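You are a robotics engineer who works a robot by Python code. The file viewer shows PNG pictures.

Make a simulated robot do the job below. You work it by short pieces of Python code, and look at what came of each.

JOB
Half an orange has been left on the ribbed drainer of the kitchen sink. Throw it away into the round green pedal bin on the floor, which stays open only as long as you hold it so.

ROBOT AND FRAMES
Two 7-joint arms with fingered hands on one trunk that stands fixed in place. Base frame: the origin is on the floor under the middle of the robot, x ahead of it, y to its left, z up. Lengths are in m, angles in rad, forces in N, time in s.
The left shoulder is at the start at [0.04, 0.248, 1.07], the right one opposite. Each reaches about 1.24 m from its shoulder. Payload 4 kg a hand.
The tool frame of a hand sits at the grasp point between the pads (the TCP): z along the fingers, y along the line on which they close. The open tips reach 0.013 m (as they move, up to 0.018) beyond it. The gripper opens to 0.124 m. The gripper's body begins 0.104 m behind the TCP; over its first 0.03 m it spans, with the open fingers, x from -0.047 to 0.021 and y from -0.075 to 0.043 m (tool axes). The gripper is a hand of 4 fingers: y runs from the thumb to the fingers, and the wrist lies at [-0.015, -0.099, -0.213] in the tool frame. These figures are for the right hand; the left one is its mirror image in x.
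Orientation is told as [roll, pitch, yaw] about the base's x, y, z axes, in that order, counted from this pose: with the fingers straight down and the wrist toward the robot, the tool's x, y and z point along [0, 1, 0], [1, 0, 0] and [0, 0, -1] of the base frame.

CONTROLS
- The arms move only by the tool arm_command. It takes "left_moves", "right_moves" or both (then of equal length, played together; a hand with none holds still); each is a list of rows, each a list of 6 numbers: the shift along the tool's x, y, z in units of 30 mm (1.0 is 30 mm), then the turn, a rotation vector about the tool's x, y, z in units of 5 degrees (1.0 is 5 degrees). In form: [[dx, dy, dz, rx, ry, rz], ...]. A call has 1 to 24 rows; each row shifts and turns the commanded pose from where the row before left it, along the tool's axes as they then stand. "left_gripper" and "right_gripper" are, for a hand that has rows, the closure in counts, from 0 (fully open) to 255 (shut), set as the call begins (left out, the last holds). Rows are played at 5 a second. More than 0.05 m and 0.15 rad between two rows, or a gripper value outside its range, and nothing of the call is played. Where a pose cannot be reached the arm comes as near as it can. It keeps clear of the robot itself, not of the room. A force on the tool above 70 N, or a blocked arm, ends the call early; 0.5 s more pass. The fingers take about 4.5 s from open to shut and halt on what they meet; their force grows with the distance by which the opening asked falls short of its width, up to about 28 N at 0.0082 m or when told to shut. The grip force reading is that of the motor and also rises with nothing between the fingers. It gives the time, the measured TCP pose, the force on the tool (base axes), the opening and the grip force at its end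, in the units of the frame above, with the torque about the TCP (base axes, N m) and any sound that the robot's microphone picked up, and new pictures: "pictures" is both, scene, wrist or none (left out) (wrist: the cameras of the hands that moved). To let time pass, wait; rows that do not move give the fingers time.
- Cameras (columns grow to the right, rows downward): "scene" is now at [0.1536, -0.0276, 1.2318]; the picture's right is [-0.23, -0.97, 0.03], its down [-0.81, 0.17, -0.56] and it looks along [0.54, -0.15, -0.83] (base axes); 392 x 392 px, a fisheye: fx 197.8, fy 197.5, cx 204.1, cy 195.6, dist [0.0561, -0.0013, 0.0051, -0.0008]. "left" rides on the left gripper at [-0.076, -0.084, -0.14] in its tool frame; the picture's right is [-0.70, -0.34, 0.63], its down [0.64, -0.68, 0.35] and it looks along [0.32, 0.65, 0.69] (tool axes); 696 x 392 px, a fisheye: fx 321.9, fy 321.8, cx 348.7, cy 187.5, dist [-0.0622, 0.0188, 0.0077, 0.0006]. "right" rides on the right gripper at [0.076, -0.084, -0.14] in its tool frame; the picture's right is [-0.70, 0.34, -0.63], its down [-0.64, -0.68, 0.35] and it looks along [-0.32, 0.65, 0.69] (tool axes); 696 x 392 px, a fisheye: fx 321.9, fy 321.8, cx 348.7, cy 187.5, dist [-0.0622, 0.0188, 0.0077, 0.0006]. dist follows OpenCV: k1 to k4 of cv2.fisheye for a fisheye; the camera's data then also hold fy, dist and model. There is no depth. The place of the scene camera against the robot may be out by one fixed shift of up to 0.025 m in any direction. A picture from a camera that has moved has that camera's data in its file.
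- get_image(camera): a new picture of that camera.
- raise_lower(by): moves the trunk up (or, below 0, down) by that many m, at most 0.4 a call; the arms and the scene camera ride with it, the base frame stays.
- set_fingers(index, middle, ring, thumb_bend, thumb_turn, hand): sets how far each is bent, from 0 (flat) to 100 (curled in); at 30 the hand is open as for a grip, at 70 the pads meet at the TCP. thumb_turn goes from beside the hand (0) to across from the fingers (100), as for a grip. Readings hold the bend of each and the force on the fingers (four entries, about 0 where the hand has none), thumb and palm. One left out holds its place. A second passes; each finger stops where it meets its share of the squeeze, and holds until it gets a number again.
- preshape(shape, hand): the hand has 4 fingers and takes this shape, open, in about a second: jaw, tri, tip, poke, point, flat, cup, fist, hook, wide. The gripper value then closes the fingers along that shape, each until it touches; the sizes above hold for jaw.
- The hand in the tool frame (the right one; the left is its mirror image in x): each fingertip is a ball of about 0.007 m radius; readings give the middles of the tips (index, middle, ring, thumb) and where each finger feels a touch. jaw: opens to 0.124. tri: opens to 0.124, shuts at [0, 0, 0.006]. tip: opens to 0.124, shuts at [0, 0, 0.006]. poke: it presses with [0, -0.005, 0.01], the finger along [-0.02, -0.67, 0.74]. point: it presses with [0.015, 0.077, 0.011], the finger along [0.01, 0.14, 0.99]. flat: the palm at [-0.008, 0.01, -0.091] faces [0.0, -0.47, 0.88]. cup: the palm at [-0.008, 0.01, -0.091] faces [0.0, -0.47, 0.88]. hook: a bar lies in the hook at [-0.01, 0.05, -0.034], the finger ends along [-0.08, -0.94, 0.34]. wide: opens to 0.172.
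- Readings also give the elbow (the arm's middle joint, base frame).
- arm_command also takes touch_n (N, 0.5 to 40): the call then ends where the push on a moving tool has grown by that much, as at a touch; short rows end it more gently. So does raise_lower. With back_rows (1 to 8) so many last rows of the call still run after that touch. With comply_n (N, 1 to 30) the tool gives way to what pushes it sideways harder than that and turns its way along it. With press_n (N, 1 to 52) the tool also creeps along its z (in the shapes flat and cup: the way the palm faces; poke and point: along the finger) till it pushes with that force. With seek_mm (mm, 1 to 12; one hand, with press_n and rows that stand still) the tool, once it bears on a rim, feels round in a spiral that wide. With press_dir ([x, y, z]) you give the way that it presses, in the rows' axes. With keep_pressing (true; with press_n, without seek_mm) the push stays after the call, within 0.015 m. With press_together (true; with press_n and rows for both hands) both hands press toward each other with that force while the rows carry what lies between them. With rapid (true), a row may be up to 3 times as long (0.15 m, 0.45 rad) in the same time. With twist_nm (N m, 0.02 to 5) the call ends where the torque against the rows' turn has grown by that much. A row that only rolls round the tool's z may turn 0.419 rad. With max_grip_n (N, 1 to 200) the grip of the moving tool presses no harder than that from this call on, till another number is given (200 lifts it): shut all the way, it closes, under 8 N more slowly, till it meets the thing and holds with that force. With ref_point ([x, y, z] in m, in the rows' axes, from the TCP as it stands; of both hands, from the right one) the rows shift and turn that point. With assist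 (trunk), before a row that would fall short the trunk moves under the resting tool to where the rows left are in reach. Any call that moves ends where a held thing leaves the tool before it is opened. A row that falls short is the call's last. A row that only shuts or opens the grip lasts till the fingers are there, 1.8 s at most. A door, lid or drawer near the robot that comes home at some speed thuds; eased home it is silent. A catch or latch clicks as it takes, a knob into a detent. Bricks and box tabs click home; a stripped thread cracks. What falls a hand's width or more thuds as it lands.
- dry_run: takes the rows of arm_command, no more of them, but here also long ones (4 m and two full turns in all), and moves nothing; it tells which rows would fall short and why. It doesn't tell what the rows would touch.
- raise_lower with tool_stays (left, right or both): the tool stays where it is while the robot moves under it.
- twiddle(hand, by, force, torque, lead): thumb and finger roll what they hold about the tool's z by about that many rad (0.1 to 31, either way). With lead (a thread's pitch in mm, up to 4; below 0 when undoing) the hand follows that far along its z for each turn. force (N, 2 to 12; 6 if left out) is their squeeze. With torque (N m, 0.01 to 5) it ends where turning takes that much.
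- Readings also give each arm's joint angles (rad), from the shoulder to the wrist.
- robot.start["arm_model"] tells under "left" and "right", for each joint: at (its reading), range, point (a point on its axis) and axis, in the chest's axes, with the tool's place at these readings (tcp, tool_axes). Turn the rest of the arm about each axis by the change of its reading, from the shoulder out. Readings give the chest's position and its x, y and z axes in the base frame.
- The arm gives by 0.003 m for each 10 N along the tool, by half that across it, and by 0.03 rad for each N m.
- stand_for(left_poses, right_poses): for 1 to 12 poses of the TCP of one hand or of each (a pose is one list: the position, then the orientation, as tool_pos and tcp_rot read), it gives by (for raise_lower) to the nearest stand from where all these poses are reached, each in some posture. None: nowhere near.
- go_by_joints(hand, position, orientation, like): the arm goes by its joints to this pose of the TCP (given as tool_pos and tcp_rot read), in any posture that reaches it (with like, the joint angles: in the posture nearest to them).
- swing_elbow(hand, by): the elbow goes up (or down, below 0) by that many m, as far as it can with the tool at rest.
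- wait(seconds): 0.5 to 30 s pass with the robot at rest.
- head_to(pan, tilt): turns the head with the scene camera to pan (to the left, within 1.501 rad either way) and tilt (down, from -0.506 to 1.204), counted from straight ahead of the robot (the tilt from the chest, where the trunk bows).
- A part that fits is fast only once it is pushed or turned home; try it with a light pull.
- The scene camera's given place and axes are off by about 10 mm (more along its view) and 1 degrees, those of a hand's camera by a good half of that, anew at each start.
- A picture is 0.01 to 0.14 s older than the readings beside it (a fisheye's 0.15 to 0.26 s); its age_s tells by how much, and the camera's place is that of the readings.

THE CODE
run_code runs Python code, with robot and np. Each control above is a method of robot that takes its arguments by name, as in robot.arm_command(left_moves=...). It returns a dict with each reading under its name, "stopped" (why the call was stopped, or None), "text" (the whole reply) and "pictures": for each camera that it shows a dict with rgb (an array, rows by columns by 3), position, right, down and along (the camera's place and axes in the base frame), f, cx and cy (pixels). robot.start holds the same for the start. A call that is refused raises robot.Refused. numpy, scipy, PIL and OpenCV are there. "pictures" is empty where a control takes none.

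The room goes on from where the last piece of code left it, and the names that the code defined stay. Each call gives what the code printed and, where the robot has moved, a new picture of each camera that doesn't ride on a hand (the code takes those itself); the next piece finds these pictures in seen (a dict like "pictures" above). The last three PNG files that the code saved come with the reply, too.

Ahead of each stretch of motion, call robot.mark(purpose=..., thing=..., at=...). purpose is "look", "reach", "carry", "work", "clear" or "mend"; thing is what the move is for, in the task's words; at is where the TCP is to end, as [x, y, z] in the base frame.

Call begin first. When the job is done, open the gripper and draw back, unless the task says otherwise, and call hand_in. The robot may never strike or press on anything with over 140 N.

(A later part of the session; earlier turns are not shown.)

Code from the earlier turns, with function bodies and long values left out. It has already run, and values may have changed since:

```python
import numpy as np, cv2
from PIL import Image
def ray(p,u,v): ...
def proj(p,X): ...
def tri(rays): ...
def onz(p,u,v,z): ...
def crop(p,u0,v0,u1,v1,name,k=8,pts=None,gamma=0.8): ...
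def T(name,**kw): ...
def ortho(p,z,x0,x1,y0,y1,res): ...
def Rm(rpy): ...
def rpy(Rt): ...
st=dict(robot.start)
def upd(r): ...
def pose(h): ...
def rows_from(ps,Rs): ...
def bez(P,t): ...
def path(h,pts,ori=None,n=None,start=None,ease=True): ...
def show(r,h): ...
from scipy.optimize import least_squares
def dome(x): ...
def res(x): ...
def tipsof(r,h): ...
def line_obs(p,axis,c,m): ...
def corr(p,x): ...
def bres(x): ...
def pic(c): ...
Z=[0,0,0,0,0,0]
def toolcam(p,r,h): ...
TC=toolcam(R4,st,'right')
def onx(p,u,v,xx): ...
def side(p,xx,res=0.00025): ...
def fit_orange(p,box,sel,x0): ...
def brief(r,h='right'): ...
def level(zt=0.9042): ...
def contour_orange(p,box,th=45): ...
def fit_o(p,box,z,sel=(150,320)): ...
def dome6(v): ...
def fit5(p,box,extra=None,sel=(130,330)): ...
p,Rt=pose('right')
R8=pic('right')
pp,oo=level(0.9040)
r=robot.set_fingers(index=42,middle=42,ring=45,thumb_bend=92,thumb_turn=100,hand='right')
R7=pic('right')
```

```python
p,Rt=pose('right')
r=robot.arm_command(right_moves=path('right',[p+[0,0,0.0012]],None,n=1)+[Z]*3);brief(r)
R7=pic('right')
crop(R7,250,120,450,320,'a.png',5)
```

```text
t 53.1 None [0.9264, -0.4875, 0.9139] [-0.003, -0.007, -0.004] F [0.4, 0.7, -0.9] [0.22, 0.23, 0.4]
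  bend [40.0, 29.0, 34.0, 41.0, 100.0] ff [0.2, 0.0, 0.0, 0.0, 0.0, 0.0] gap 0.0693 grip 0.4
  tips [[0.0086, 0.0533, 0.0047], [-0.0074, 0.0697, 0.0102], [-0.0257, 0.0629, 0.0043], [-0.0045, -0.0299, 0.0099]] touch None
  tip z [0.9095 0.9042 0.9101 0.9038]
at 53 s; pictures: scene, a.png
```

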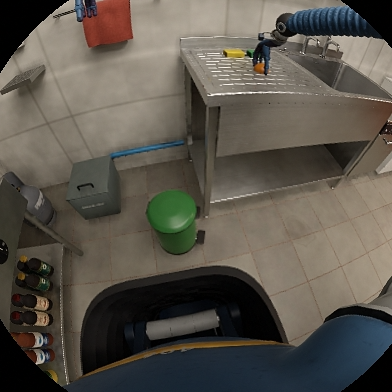

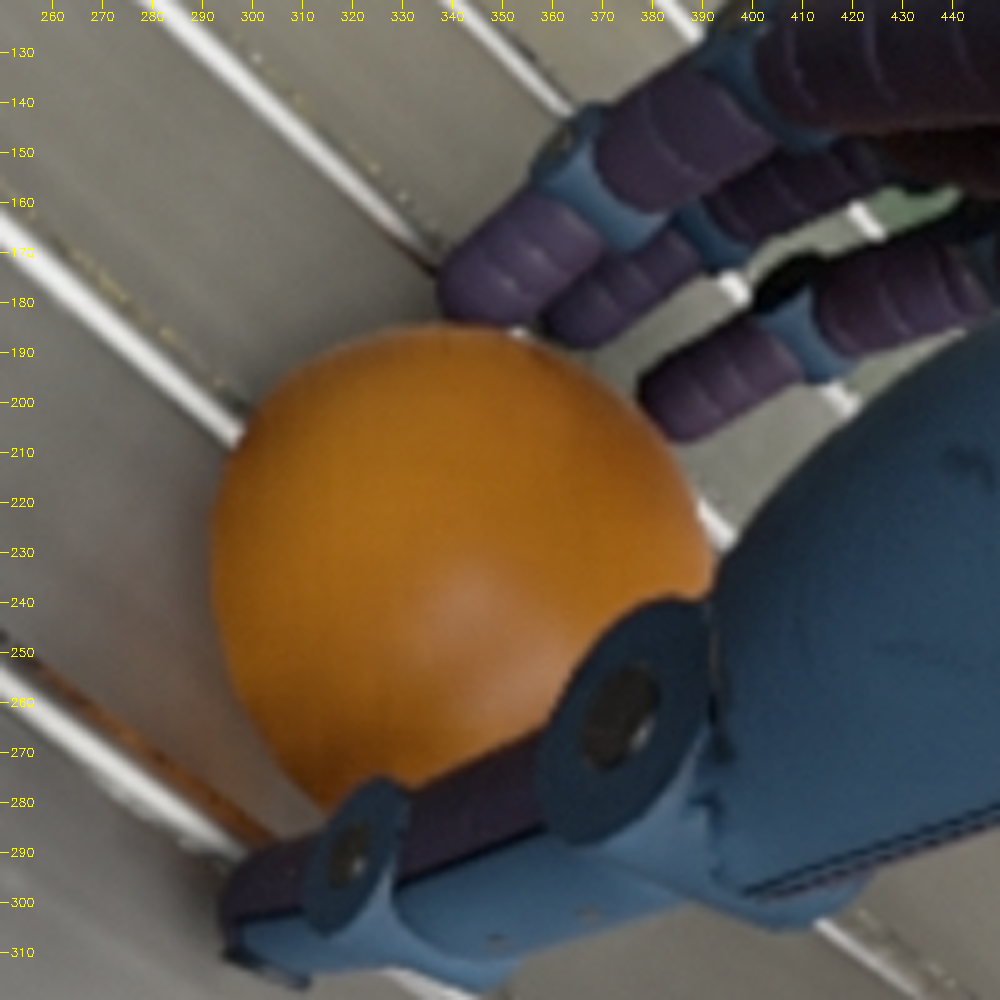

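```python
for i in range(3):
    r=robot.wait(seconds=0.6);brief(r)
R7=pic('right')
crop(R7,230,140,430,360,'a.png',5)
```

```text
t 53.8 None [0.9264, -0.4875, 0.914] [-0.003, -0.007, -0.004] F [-0.1, 0.5, -1.8] [0.72, -0.02, 0.02]
  bend [42.0, 29.0, 34.0, 36.0, 100.0] ff [0.4, 0.1, 0.1, 0.0, 0.1, 0.0] gap 0.067 grip 0.5
  tips [[0.0084, 0.0512, 0.0052], [-0.0074, 0.0697, 0.0102], [-0.0257, 0.0629, 0.0043], [-0.0042, -0.0301, 0.0103]] touch [[0.0053, 0.0451, 0.0067], None, None, None]
  tip z [0.9091 0.9043 0.9102 0.9035]
t 54.4 None [0.9264, -0.4875, 0.914] [-0.003, -0.007, -0.004] F [0.8, 0.5, 0.1] [0.36, 0.07, 0.16]
  bend [42.0, 29.0, 34.0, 36.0, 100.0] ff [0.2, 0.0, 0.0, 0.0, 0.0, 0.1] gap 0.067 grip 0.4
  tips [[0.0084, 0.0512, 0.0052], [-0.0074, 0.0697, 0.0102], [-0.0257, 0.0629, 0.0043], [-0.0042, -0.0301, 0.0103]] touch [[0.0054, 0.0453, 0.0075], None, None, None]
  tip z [0.9091 0.9043 0.9102 0.9035]
t 55.0 None [0.9264, -0.4875, 0.914] [-0.003, -0.007, -0.004] F [0.3, -0.1, 0.3] [0.31, 0.22, -0.14]
  bend [42.0, 29.0, 34.0, 36.0, 100.0] ff [0.2, 0.1, 0.0, 0.0, 0.0, 0.1] gap 0.0663 grip 0.1
  tips [[0.0079, 0.0498, 0.0046], [-0.0074, 0.0697, 0.0102], [-0.0257, 0.0629, 0.0043], [-0.0042, -0.0301, 0.0103]] touch None
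  tip z [0.9097 0.9043 0.9102 0.9035]
at 55 s; pictures: scene, a.png
```

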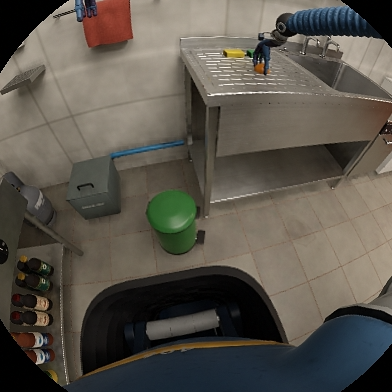

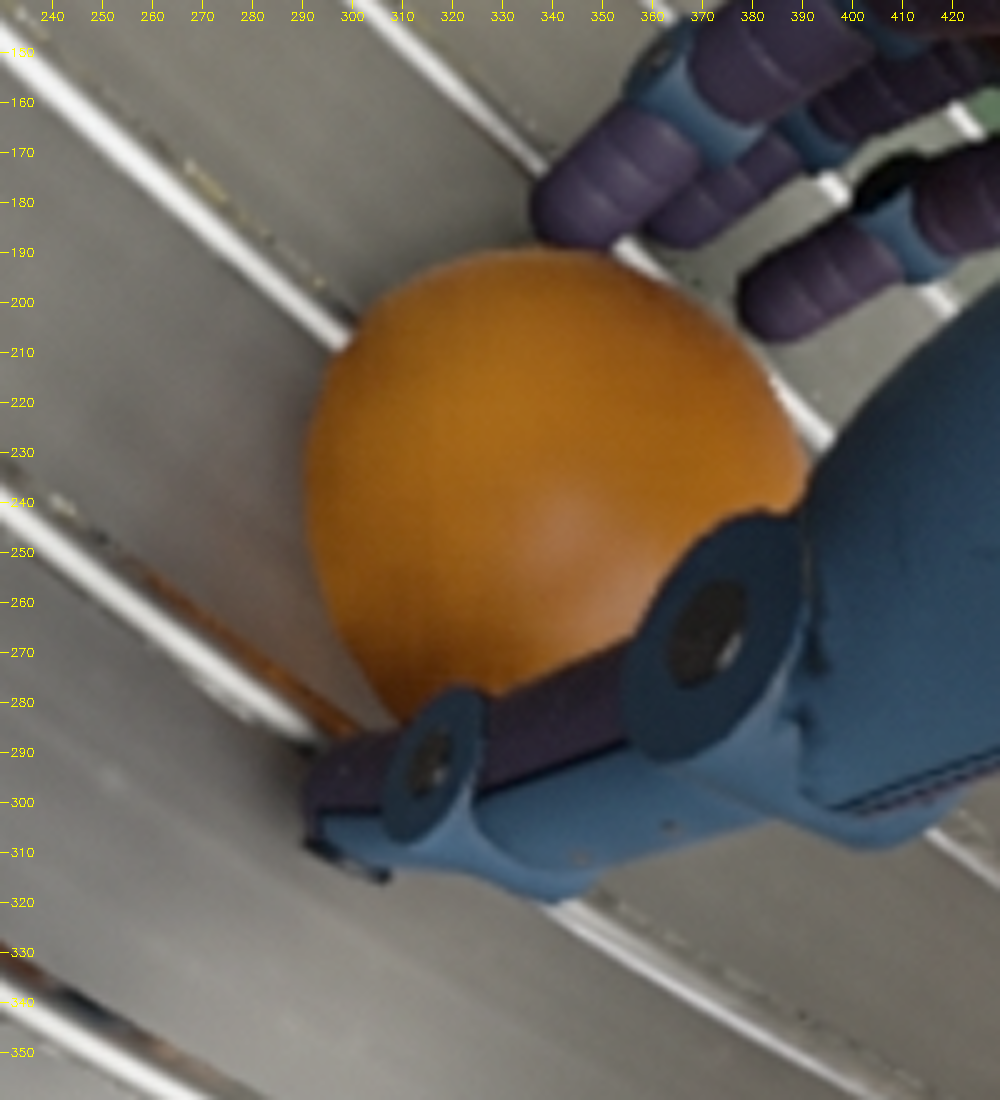

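```python
r=robot.set_fingers(index=62,middle=62,ring=64,thumb_bend=92,thumb_turn=100,hand='right');brief(r)
ims=[]
def snap():
    q=pic('right');ims.append(cv2.resize((255*(q['rgb'][150:370,240:420]/255.)**0.8).astype(np.uint8),None,fx=2.5,fy=2.5,interpolation=cv2.INTER_CUBIC));return q
snap()
for i in range(2):
    r=robot.wait(seconds=0.7);brief(r);snap()
Image.fromarray(np.hstack(ims)).save('a.png')
```

```text
t 56.2 None [0.9264, -0.4876, 0.9143] [-0.003, -0.007, -0.004] F [0.3, -1.1, -0.1] [-0.07, 0.12, 0.36]
  bend [48.0, 39.0, 42.0, 41.0, 100.0] ff [2.8, 2.0, 2.5, 0.0, 6.2, 0.0] gap 0.0481 grip 6.3
  tips [[0.0121, 0.0406, 0.0066], [-0.008, 0.0531, 0.0108], [-0.0271, 0.0503, 0.0043], [-0.0018, -0.021, 0.011]] touch [[0.0083, 0.0365, 0.0071], [-0.0086, 0.048, 0.0115], [-0.0261, 0.0449, 0.0069], [-0.0041, -0.016, 0.0121]]
  tip z [0.9079 0.9039 0.9104 0.9032]
t 56.9 None [0.9263, -0.4874, 0.9142] [-0.003, -0.007, -0.004] F [0.0, -0.1, 0.1] [0.27, -0.11, 0.6]
  bend [48.0, 40.0, 42.0, 42.0, 100.0] ff [2.3, 2.4, 2.6, 0.0, 6.3, 0.0] gap 0.048 grip 6.8
  tips [[0.0121, 0.0406, 0.0066], [-0.0073, 0.0526, 0.0106], [-0.0268, 0.0498, 0.0033], [-0.0032, -0.0212, 0.0101]] touch [[0.0077, 0.037, 0.0079], [-0.0087, 0.0474, 0.0127], [-0.0243, 0.0453, 0.0062], [-0.0054, -0.0157, 0.0121]]
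  tip z [0.9078 0.904  0.9113 0.904 ]
t 57.6 None [0.9263, -0.4874, 0.9142] [-0.003, -0.007, -0.004] F [-0.6, 0.2, 0.6] [-0.08, 0.56, 0.49]
  bend [48.0, 40.0, 42.0, 42.0, 100.0] ff [2.3, 2.3, 2.5, 0.0, 6.3, 0.0] gap 0.048 grip 6.5
  tips [[0.0121, 0.0406, 0.0066], [-0.0073, 0.0526, 0.0106], [-0.0268, 0.0498, 0.0033], [-0.0032, -0.0212, 0.0101]] touch [[0.0081, 0.0376, 0.0084], [-0.0098, 0.0472, 0.0116], [-0.0249, 0.0448, 0.0061], [-0.0048, -0.0161, 0.0115]]
  tip z [0.9078 0.904  0.9113 0.904 ]
at 58 s; pictures: scene, a.png
```

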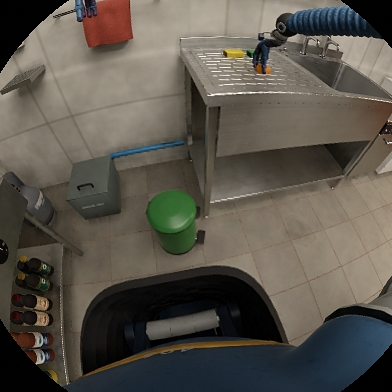

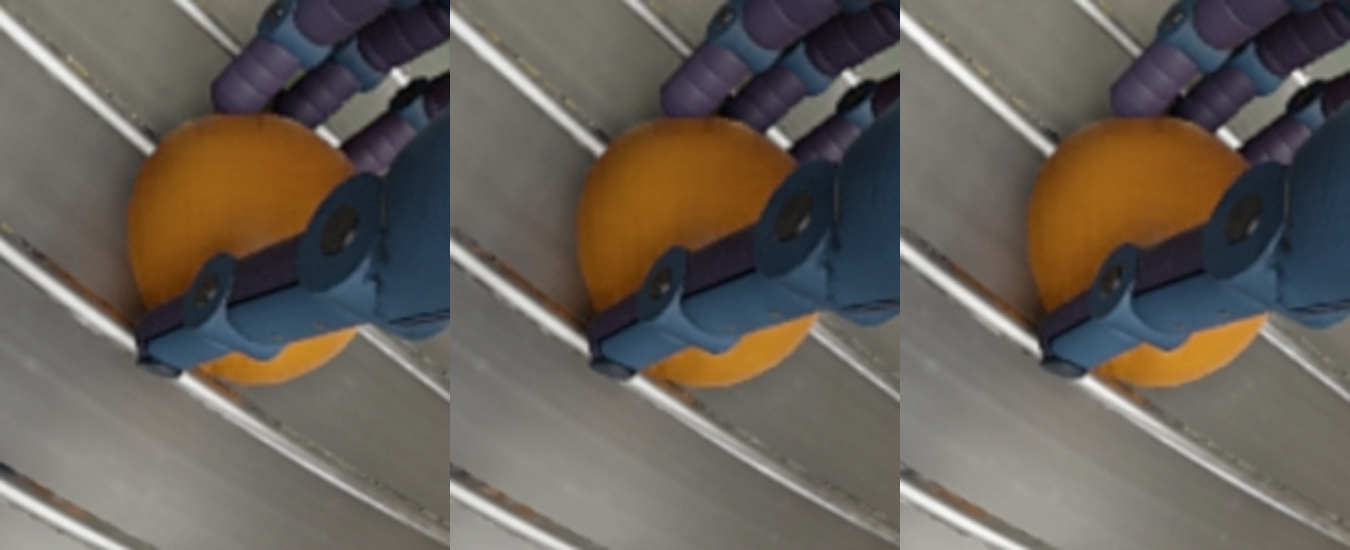

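```python
robot.mark(purpose='carry',thing='half an orange',at=[0.926,-0.487,0.929])
ims=[];snap()
p,Rt=pose('right')
r=robot.arm_command(right_moves=path('right',[p+[0,0,0.015]],None,n=4));brief(r);snap()
r=robot.wait(seconds=1.5);brief(r);R8=snap()
Image.fromarray(np.hstack(ims)).save('a.png')
crop(pic('scene'),240,45,285,85,'b.png',20)
```

```text
t 58.8 None [0.9265, -0.488, 0.9267] [-0.003, -0.007, -0.004] F [0.1, 0.5, 0.4] None
  bend [50.0, 42.0, 44.0, 84.0, 100.0] ff [0.1, 0.7, 0.2, 0.1, 0.8, 0.1] gap 0.0352 grip 1.2
  tips [[0.0103, 0.0368, 0.0061], [-0.0082, 0.0497, 0.0099], [-0.0261, 0.046, 0.0033], [-0.0005, -0.0109, 0.0098]] touch [None, [-0.0097, 0.0439, 0.0139], None, [-0.0043, -0.0067, 0.0139]]
  tip z [0.9208 0.9172 0.9238 0.9168]
t 60.3 None [0.9268, -0.4882, 0.9264] [-0.003, -0.009, -0.004] F [1.1, 0.2, -0.1] [0.09, 0.36, 1.3]
  bend [50.0, 46.0, 46.0, 84.0, 100.0] ff [0.0, 0.3, 0.7, 0.0, 0.2, 0.0] gap 0.0287 grip 0.2
  tips [[0.0103, 0.0368, 0.0061], [-0.0081, 0.0416, 0.0098], [-0.0272, 0.043, 0.0039], [0.0011, -0.0055, 0.0086]] touch [None, [-0.0109, 0.0401, 0.0165], [-0.0271, 0.0395, 0.0092], None]
  tip z [0.9206 0.917  0.923  0.9177]
at 60 s; pictures: scene, a.png, b.png
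```

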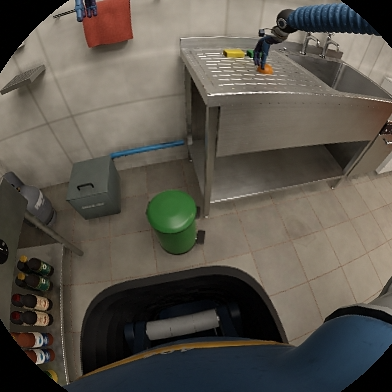

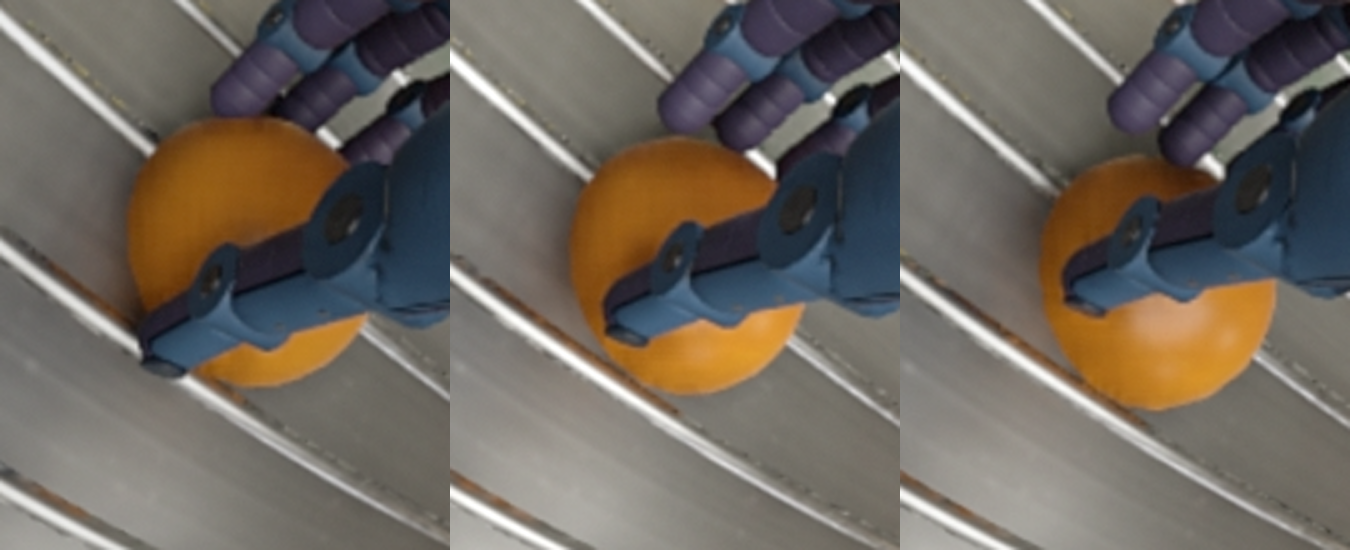

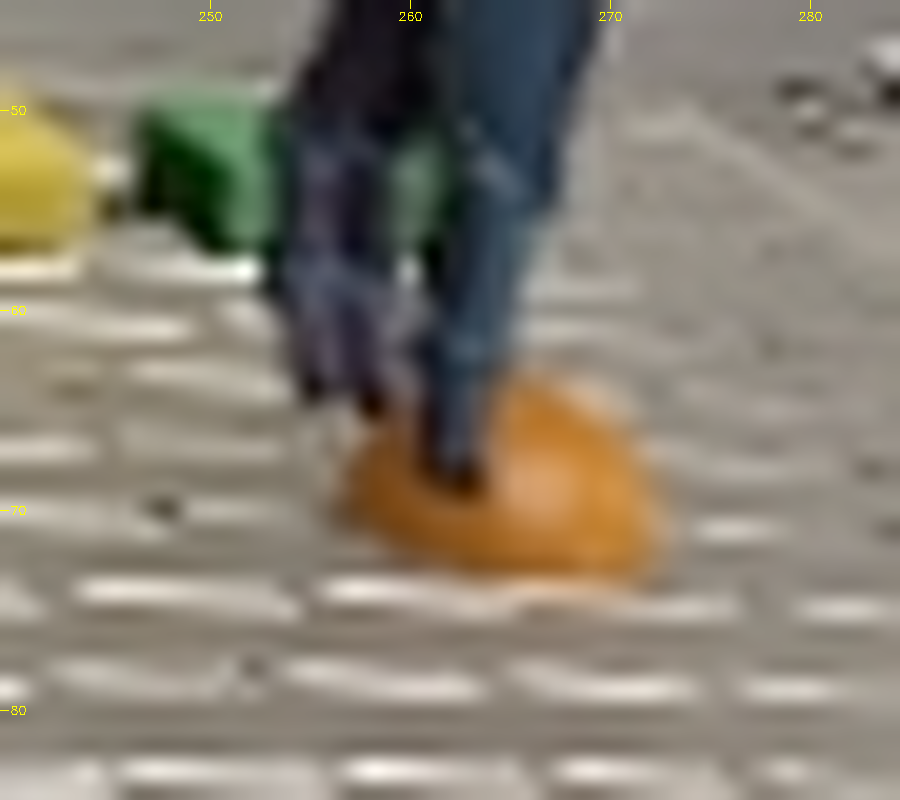

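```python
robot.mark(purpose='mend',thing='half an orange',at=[0.905,-0.51,0.945])
r=robot.set_fingers(index=22,middle=22,ring=18,hand='right');brief(r)
r=robot.arm_command(right_moves=path('right',[[0.927,-0.488,0.947],[0.905,-0.508,0.945]],[-0.15,0,0],n=8)+[Z]*2);brief(r)
R7=pic('right')
crop(R7,230,90,450,330,'a.png',4)
```

```text
t 61.7 None [0.9266, -0.4882, 0.9262] [-0.003, -0.007, -0.004] F [0.5, 0.2, -0.5] [0.02, 0.07, 0.18]
  bend [35.0, 31.0, 33.0, 86.0, 100.0] ff [0.1, 0.1, 0.0, 0.1, 0.0, 0.1] gap 0.0358 grip 0.0
  tips [[0.0071, 0.0615, 0.0067], [-0.0091, 0.0669, 0.0093], [-0.0265, 0.0648, 0.0027], [0.0032, 0.0106, 0.0068]] touch None
  tip z [0.9199 0.9174 0.924  0.9195]
t 63.8 None [0.9063, -0.5071, 0.9453] [-0.148, -0.002, -0.002] F [-0.1, 0.8, -0.1] [-0.78, 0.51, 0.04]
  bend [22.0, 22.0, 18.0, 89.0, 100.0] ff [0.0, 0.0, 0.0, 0.1, 0.0, 0.0] gap 0.0593 grip 0.1
  tips [[0.0094, 0.084, 0.0001], [-0.0089, 0.0868, 0.0046], [-0.028, 0.0919, -0.0045], [0.0032, 0.0106, 0.0068]] touch None
  tip z [0.944  0.9422 0.9541 0.9381]
at 64 s; pictures: scene, a.png
```

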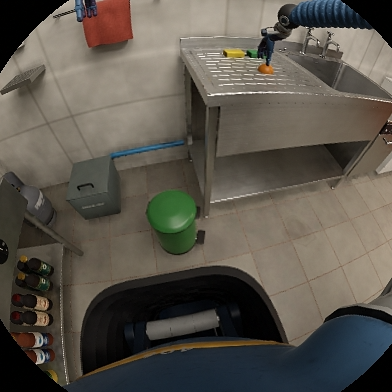

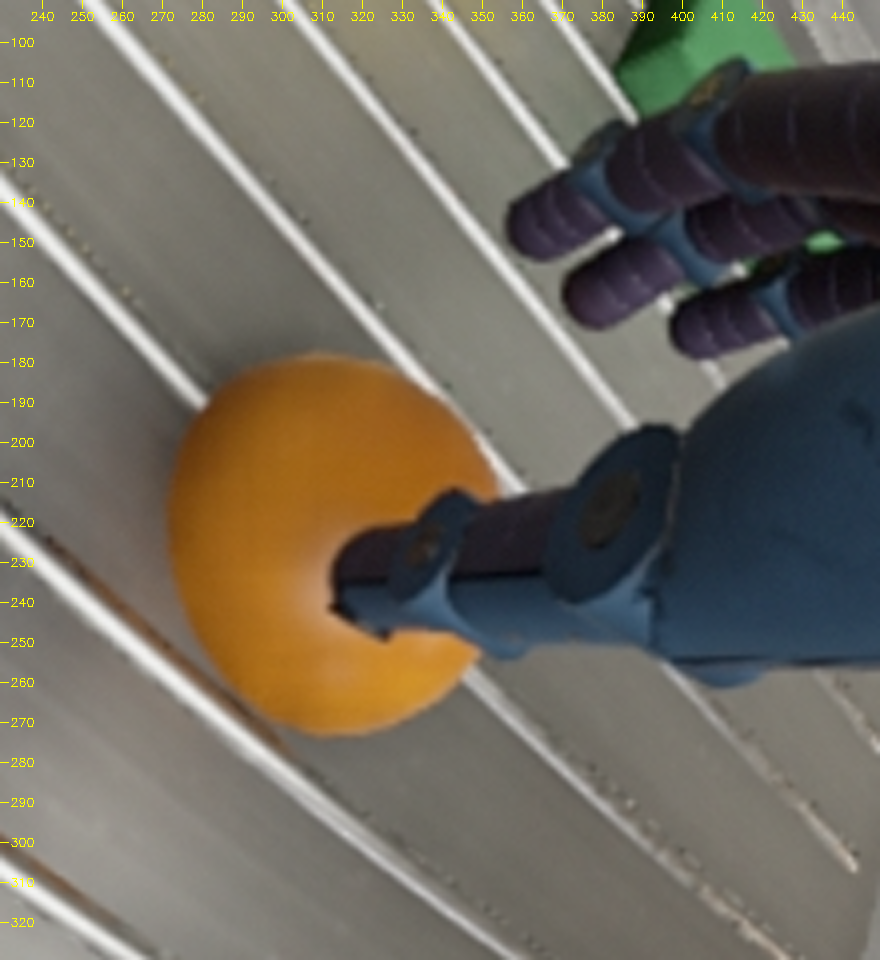

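```python
oc,_,e=fit_o(R7,(260,168,370,282),0.8962,sel=(40,330));print(oc,e)
fin=np.array([[0.0095,0.0865,-0.001],[-0.009,0.090,0.004],[0.0032,0.0106,0.0068]])
sol=least_squares(lambda v:np.diff((fin@Rm([v[0],v[1],0]).T)[:,2]),[0,0]).x
oo=[sol[0]*0.92,sol[1],0];W=fin@Rm(oo).T;mid=W[:2].mean(0);u=(mid-W[2]);u[2]=0;u/=np.linalg.norm(u)
cen=W[2]+0.0428*u
tgt=np.array([oc[0]-cen[0],oc[1]-cen[1],0.9045-W[:,2].min()]);print(oo,tgt)
rows=path('right',[tgt+[0,0,0.035],tgt+[0,0,0.02],tgt],oo,n=10)
print(robot.dry_run(right_moves=rows)['text'])
robot.mark(purpose='mend',thing='half an orange',at=[float(v) for v in tgt])
r=robot.set_fingers(index=15.5,middle=17.5,hand='right');brief(r)
R7=pic('right')
crop(R7,230,90,450,330,'a.png',4)
```

```text
[ 0.9419 -0.5183] 0.6257341295802991
[np.float64(-0.2556266838112538), np.float64(0.07591167031760679), 0] [ 0.8891 -0.5188  0.9129]
every row is in reach
right fingertips at the last pose, as now bent (base frame): [[0.972, -0.511, 0.906], [0.975, -0.53, 0.906], [0.981, -0.546, 0.919], [0.898, -0.519, 0.906]]
t 64.9 None [0.9065, -0.5073, 0.9453] [-0.146, -0.001, -0.002] F [0.5, 0.1, 0.2] [0.17, 0.02, -0.03]
  bend [15.0, 17.0, 18.0, 87.0, 100.0] ff [0.0, 0.0, 0.0, 0.0, 0.0, 0.0] gap 0.0729 grip 0.0
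  tips [[0.0104, 0.0959, -0.007], [-0.0085, 0.0958, 0.0017], [-0.028, 0.0919, -0.0045], [0.0032, 0.0106, 0.0068]] touch None
  tip z [0.9508 0.945  0.9539 0.9381]
at 65 s; pictures: scene, a.png
```

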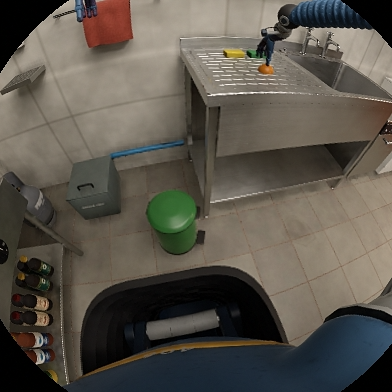

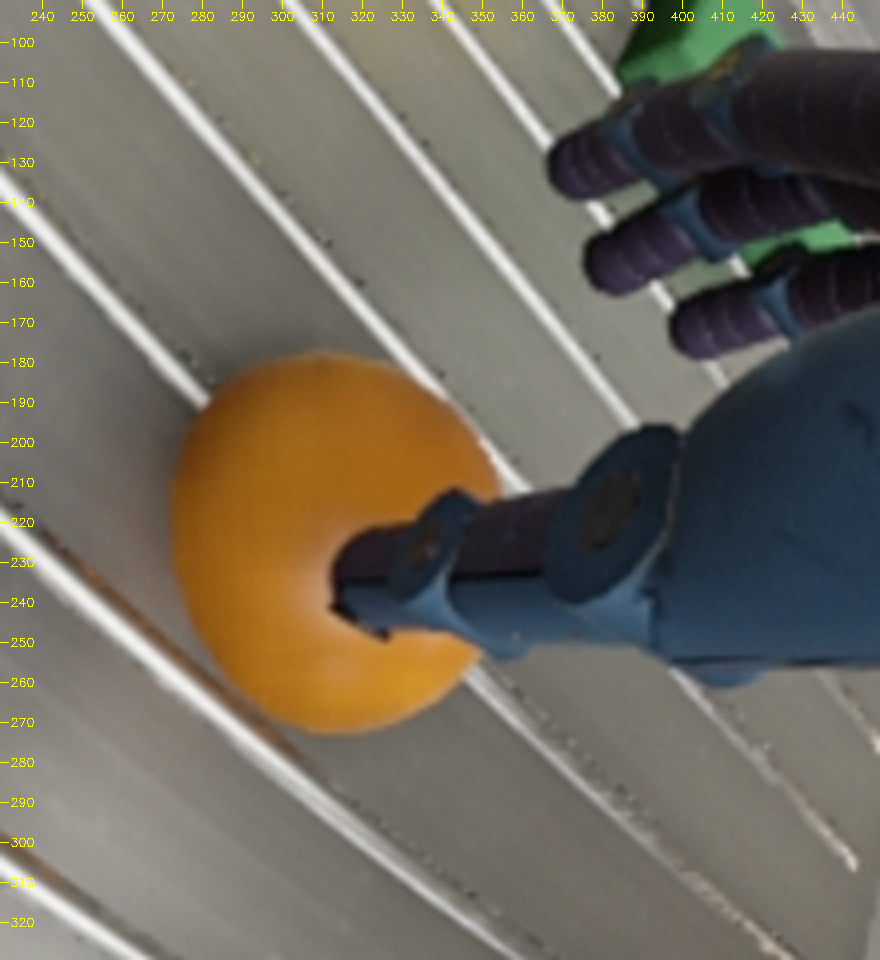

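```python
r=robot.arm_command(right_moves=path('right',[tgt+[0,0,0.035],tgt+[0,0,0.02],tgt],oo,n=10),touch_n=2.0);brief(r)
R7=pic('right')
crop(R7,270,100,450,280,'a.png',5)
print(fit_o(R7,(290,130,415,260),0.8962,sel=(160,350)));print(tipsof(r,'right'))
```

```text
t 67.6 None [0.8879, -0.5197, 0.9141] [-0.259, 0.076, 0.001] F [-0.5, -0.9, -0.7] None
  bend [15.0, 17.0, 18.0, 86.0, 100.0] ff [0.1, 0.1, 0.0, 0.0, 0.1, 0.0] gap 0.0728 grip 0.1
  tips [[0.0104, 0.0959, -0.007], [-0.0097, 0.0973, 0.0012], [-0.028, 0.0919, -0.0045], [0.0032, 0.0106, 0.0068]] touch None
  tip z [0.9109 0.908  0.9186 0.9059]
(array([ 0.9418, -0.5169]), np.float64(0.2137415870359531), np.float64(0.4136379426325058))
[[ 0.9838 -0.5078  0.9109]
 [ 0.985  -0.5293  0.908 ]
 [ 0.9804 -0.5455  0.9186]
 [ 0.8979 -0.5183  0.9059]]
at 68 s; pictures: scene, a.png
```

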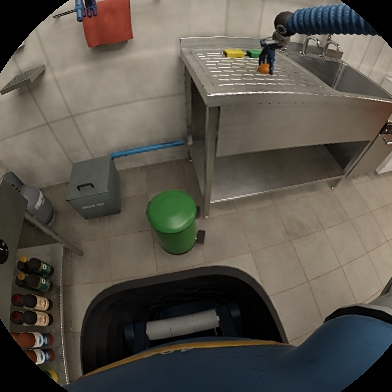

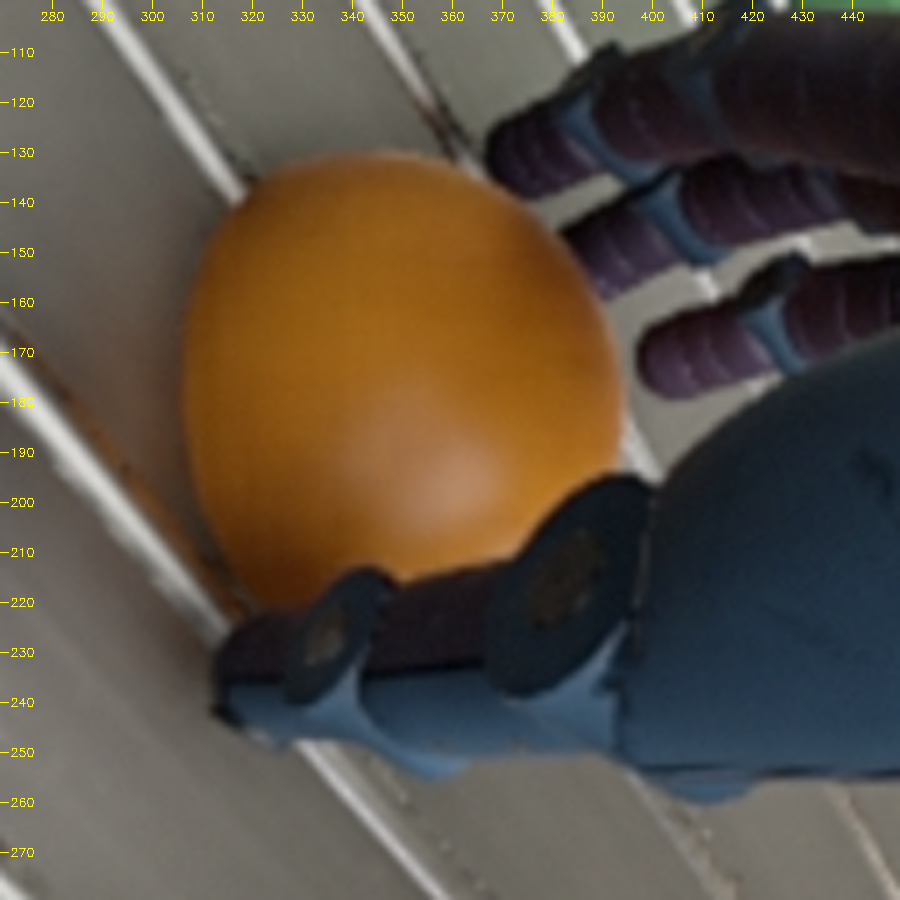

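```python
def grasp_geo(r):
    T=tipsof(r,'right');print(T)
    f=lambda v:np.linalg.norm(T[[0,1,3]]-[v[0],v[1],0.896],axis=1)-v[2]
    o=least_squares(f,[T[[0,3],0].mean(),T[3,1],0.04]).x;print('centre,R',o)
    print('normals',(T[[0,1,3]]-[o[0],o[1],0.896])/o[2])
r=robot.set_fingers(index=45,middle=45,thumb_bend=100,hand='right');brief(r);grasp_geo(r)
R7=pic('right')
crop(R7,270,100,450,280,'a.png',5)
print(fit_o(R7,(290,120,415,260),0.8962,sel=(160,350)))
```

```text
t 68.6 None [0.8867, -0.5209, 0.9156] [-0.258, 0.074, 0.001] F [-0.3, 0.3, 0.5] [0.01, 0.08, 0.06]
  bend [18.0, 19.0, 18.0, 86.0, 100.0] ff [2.9, 3.0, 0.0, 0.0, 5.9, 0.1] gap 0.0574 grip 5.8
  tips [[0.0136, 0.0905, -0.0036], [-0.006, 0.093, 0.0029], [-0.028, 0.0919, -0.0045], [0.0042, 0.0187, 0.0035]] touch [[0.0117, 0.0869, -0.0011], [-0.0057, 0.0877, 0.0032], None, [0.0038, 0.0248, 0.0052]]
  tip z [0.9089 0.9075 0.9203 0.9098]
[[ 0.9769 -0.5067  0.9089]
 [ 0.9794 -0.5273  0.9075]
 [ 0.9792 -0.5467  0.9203]
 [ 0.905  -0.5177  0.9098]]
centre,R [ 0.9421 -0.5204  0.0396]
normals [[ 0.8801  0.3451  0.3261]
 [ 0.9412 -0.175   0.2891]
 [-0.9351  0.0681  0.3476]]
(array([ 0.9393, -0.517 ]), np.float64(0.3507922592067551), np.float64(0.5647604726878422))
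at 69 s; pictures: scene, a.png
```

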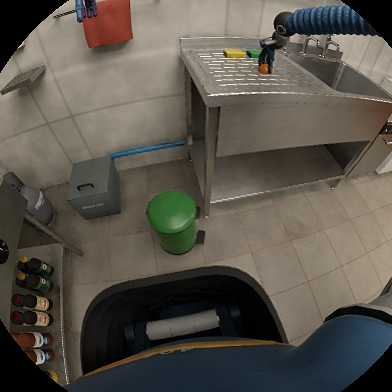

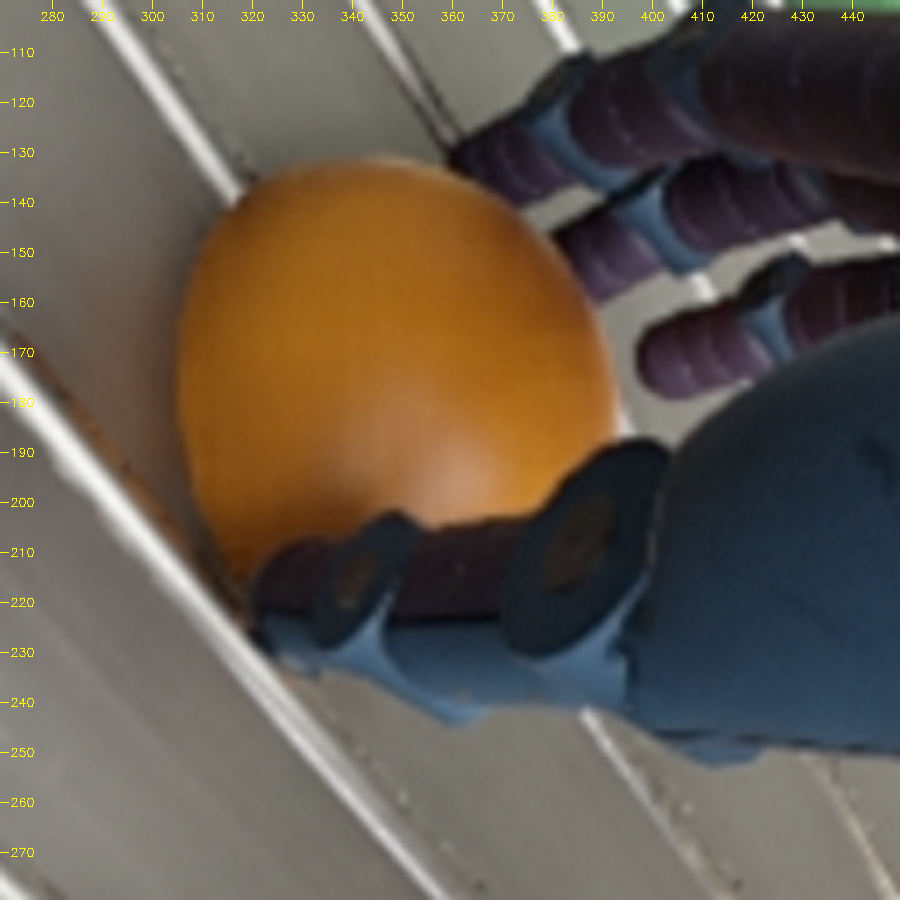

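```python
p,Rt=pose('right');o_=np.array(st['right_tcp_rot'])
r=robot.arm_command(right_moves=path('right',[p+[0,0,-0.008]],o_+[-0.02,-0.022,0],n=4)+[Z]*2);brief(r);grasp_geo(r)
R7=pic('right')
crop(R7,270,100,450,280,'a.png',5)
print(fit_o(R7,(290,110,420,260),0.8962,sel=(160,350)))
```

```text
t 70.3 None [0.8882, -0.5206, 0.9107] [-0.279, 0.037, -0.002] F [-1.6, -2.2, 9.7] [-1.41, -0.88, 9.85]
  bend [18.0, 19.0, 18.0, 85.0, 100.0] ff [3.7, 2.9, 0.0, 0.0, 8.6, 0.0] gap 0.0572 grip 7.8
  tips [[0.0136, 0.0905, -0.0036], [-0.006, 0.093, 0.0029], [-0.028, 0.0919, -0.0045], [0.0052, 0.019, 0.0036]] touch [[0.013, 0.0865, -0.0024], [-0.0062, 0.0877, 0.0046], None, [0.006, 0.0243, 0.0044]]
  tip z [0.9071 0.9061 0.9193 0.9051]
[[ 0.9787 -0.5067  0.9071]
 [ 0.9811 -0.5274  0.9061]
 [ 0.9804 -0.5465  0.9193]
 [ 0.907  -0.5166  0.9051]]
centre,R [ 0.9444 -0.5207  0.0387]
normals [[ 0.887   0.3623  0.2863]
 [ 0.9497 -0.1715  0.2619]
 [-0.9661  0.1059  0.2356]]
(array([ 0.9381, -0.5177]), np.float64(0.3494889070890891), np.float64(0.5709875287577102))
at 70 s; pictures: scene, a.png
```

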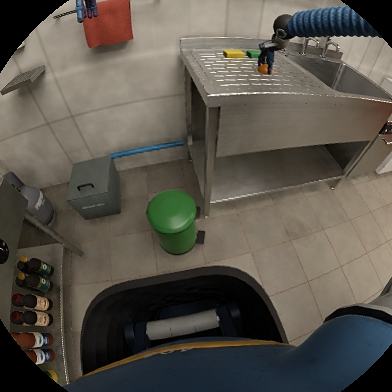

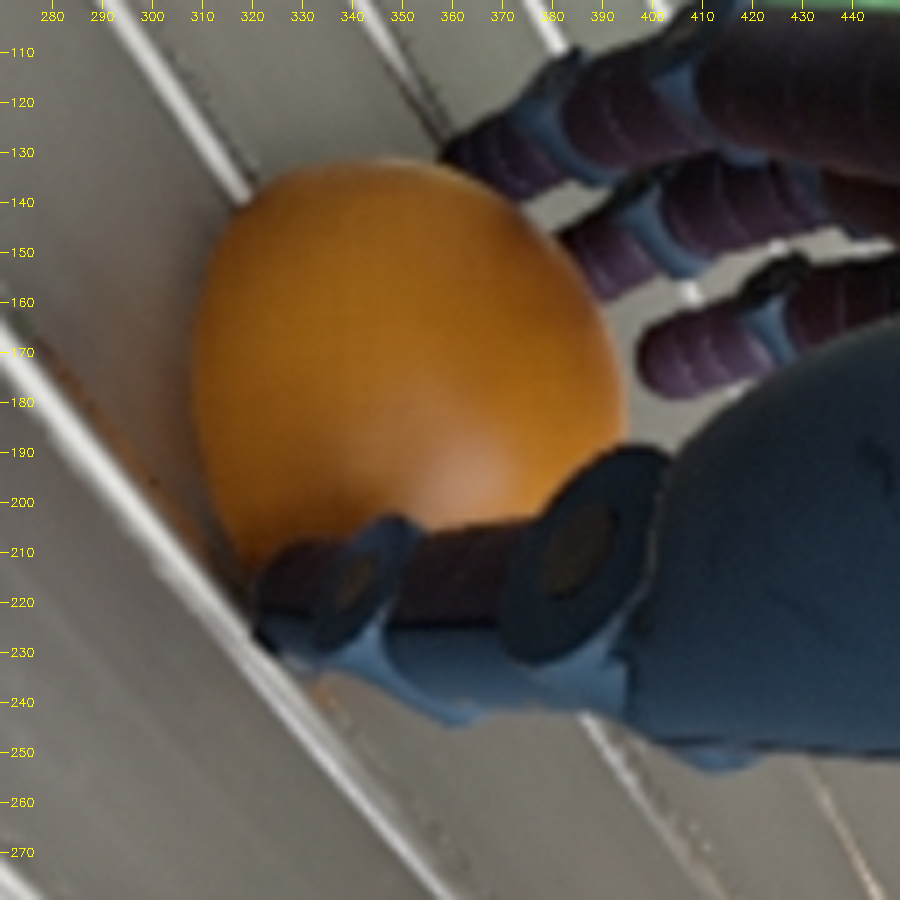

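```python
p,Rt=pose('right');o_=np.array(st['right_tcp_rot'])
r=robot.arm_command(right_moves=path('right',[p+[0,0,-0.0045]],o_+[-0.02,0.028,0],n=3)+[Z]*2);brief(r);grasp_geo(r)
R7=pic('right')
crop(R7,270,100,450,280,'a.png',5)
print(fit_o(R7,(290,110,420,260),0.8962,sel=(160,350)))
```

```text
t 71.8 None [0.8893, -0.5183, 0.9099] [-0.293, 0.052, -0.004] F [-3.7, -0.6, 18.0] [-4.76, -0.21, 17.35]
  bend [19.0, 19.0, 18.0, 83.0, 100.0] ff [2.6, 3.0, 0.0, 0.2, 15.8, 0.0] gap 0.0578 grip 10.3
  tips [[0.0136, 0.0905, -0.0036], [-0.0085, 0.0914, 0.0026], [-0.028, 0.0919, -0.0045], [0.0038, 0.017, 0.0041]] touch [[0.012, 0.0852, -0.0024], [-0.0075, 0.087, 0.0039], None, [0.0049, 0.021, 0.0072]]
  tip z [0.9047 0.9051 0.9175 0.904 ]
[[ 0.9797 -0.5046  0.9047]
 [ 0.9805 -0.5276  0.9051]
 [ 0.9816 -0.5442  0.9175]
 [ 0.906  -0.5159  0.904 ]]
centre,R [ 0.9441 -0.5175  0.0389]
normals [[ 0.9161  0.3325  0.224 ]
 [ 0.9375 -0.2575  0.2343]
 [-0.9777  0.0417  0.2056]]
(array([ 0.9409, -0.5165]), np.float64(0.33608185953386965), np.float64(0.5924580361240527))
at 72 s; pictures: scene, a.png
```

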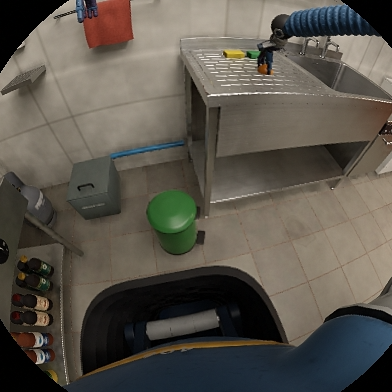

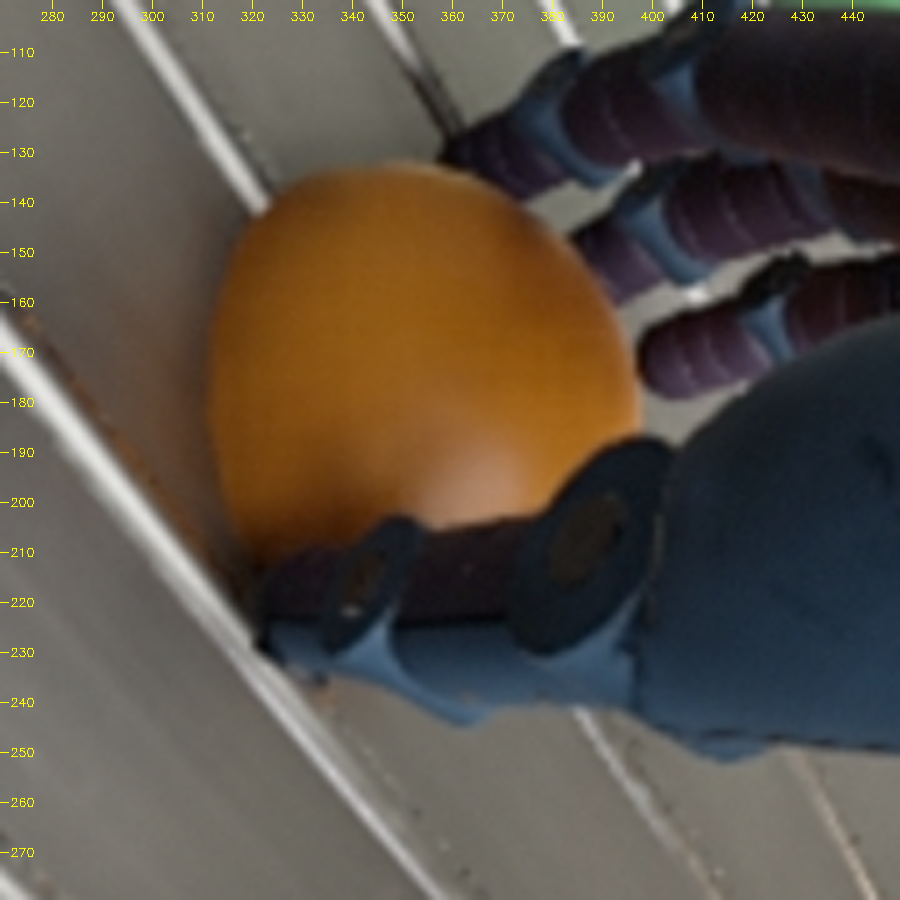

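```python
robot.mark(purpose='carry',thing='half an orange',at=[0.889,-0.518,0.922])
ims=[]
def snap():
    q=pic('right');ims.append(cv2.resize((255*(q['rgb'][100:280,270:450]/255.)**0.7).astype(np.uint8),None,fx=2.5,fy=2.5,interpolation=cv2.INTER_CUBIC));return q
p,Rt=pose('right')
r=robot.arm_command(right_moves=path('right',[p+[0,0,0.006]],None,n=3)+[Z]*2);brief(r);snap()
if r['right_finger forces'][4]>4.5:
    p,Rt=pose('right')
    r=robot.arm_command(right_moves=path('right',[p+[0,0,0.012]],None,n=4)+[Z]*4);brief(r);snap()
Image.fromarray(np.hstack(ims)).save('a.png')
crop(pic('scene'),245,45,290,85,'b.png',20)
```

```text
t 72.8 None [0.8899, -0.518, 0.9105] [-0.295, 0.064, -0.001] F [0.5, 0.2, 6.9] [-0.31, -0.57, 7.09]
  bend [19.0, 20.0, 18.0, 86.0, 100.0] ff [3.1, 3.2, 0.0, 0.0, 5.2, 0.0] gap 0.0585 grip 5.8
  tips [[0.0136, 0.0905, -0.0036], [-0.0085, 0.0914, 0.0026], [-0.028, 0.0919, -0.0045], [0.004, 0.0167, 0.0034]] touch [[0.0128, 0.0853, -0.0026], [-0.0067, 0.0867, 0.0038], None, [0.0042, 0.0228, 0.0049]]
  tip z [0.9042 0.9046 0.917  0.905 ]
t 74.5 None [0.8884, -0.5192, 0.92] [-0.296, 0.079, -0.001] F [0.0, -0.4, -1.5] [-0.08, 0.18, -0.95]
  bend [19.0, 20.0, 18.0, 86.0, 100.0] ff [2.1, 2.2, 0.0, 0.0, 4.2, 0.0] gap 0.0588 grip 3.9
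  tips [[0.0154, 0.089, -0.0029], [-0.0081, 0.0911, 0.0041], [-0.028, 0.0919, -0.0045], [0.0051, 0.0163, 0.0052]] touch [[0.0147, 0.0843, -0.0015], [-0.0055, 0.0859, 0.0039], None, [0.0048, 0.0225, 0.0064]]
  tip z [0.9113 0.9113 0.9252 0.9123]
at 75 s; pictures: scene, a.png, b.png
```

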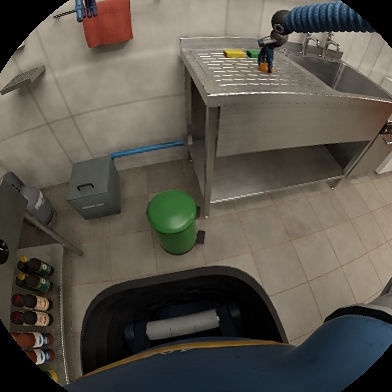

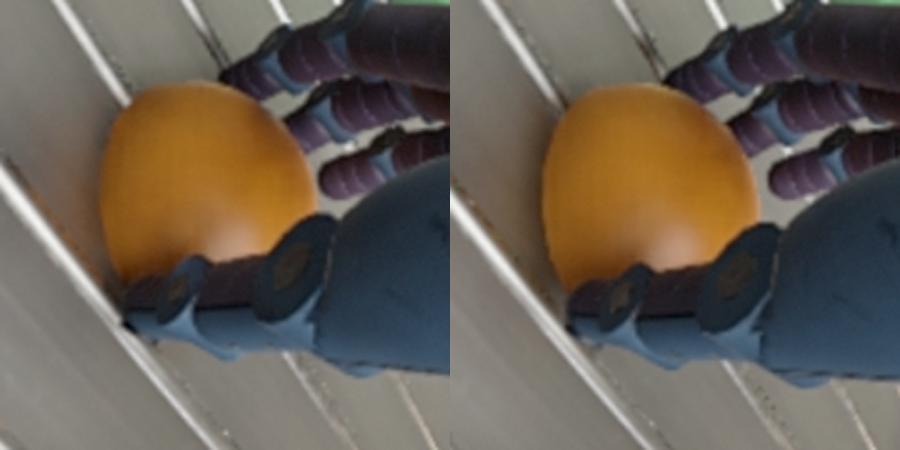

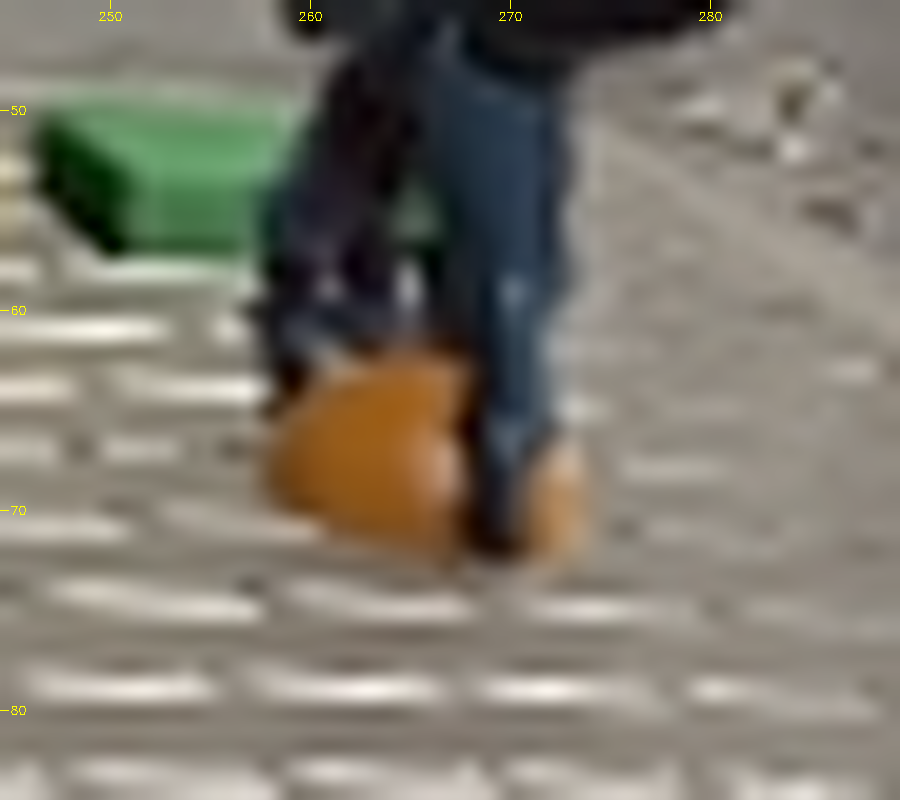

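```python
ANG=np.radians([150,180,210,240,270,300,330,360]);DD=np.stack([np.cos(ANG),np.sin(ANG)])
def outline(q): return (contour_orange(q,(285,110,420,260))@DD).max(0)
ims=[];o0=outline(snap())
p,Rt=pose('right')
r=robot.arm_command(right_moves=path('right',[p+[0,0,0.010]],None,n=3)+[Z]*2);brief(r);print(outline(snap())-o0)
r=robot.wait(seconds=3);brief(r);print(outline(snap())-o0)
Image.fromarray(np.hstack(ims)).save('a.png')
```

```text
t 75.6 None [0.8888, -0.5198, 0.9306] [-0.296, 0.079, -0.001] F [0.3, -0.7, -0.1] [0.49, -0.13, -1.55]
  bend [19.0, 20.0, 18.0, 86.0, 100.0] ff [2.0, 2.1, 0.0, 0.0, 4.3, 0.1] gap 0.0588 grip 4.5
  tips [[0.0154, 0.089, -0.0029], [-0.0081, 0.0911, 0.0041], [-0.028, 0.0919, -0.0045], [0.0051, 0.0163, 0.0052]] touch [[0.0132, 0.084, -0.0002], [-0.0062, 0.0862, 0.0047], None, [0.0056, 0.0218, 0.0058]]
  tip z [0.9219 0.9219 0.9358 0.9229]
[-1.2165 -0.25   -0.741  -0.134   0.     -0.125  -0.1585  0.    ]
t 78.6 None [0.8893, -0.5196, 0.9306] [-0.296, 0.079, -0.001] F [-0.1, 0.3, -2.0] [0.03, 0.05, -1.0]
  bend [19.0, 20.0, 18.0, 86.0, 100.0] ff [2.1, 2.2, 0.1, 0.0, 4.1, 0.0] gap 0.0588 grip 4.1
  tips [[0.0154, 0.089, -0.0029], [-0.0081, 0.0911, 0.0041], [-0.028, 0.0919, -0.0045], [0.0051, 0.0163, 0.0052]] touch [[0.0141, 0.084, -0.0014], [-0.0057, 0.086, 0.0057], None, [0.0051, 0.0219, 0.0053]]
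  tip z [0.9219 0.9219 0.9358 0.9229]
[-1.2835  0.     -0.8236 -0.2099  0.     -0.0915 -0.0335  0.    ]
at 79 s; pictures: scene, a.png
```

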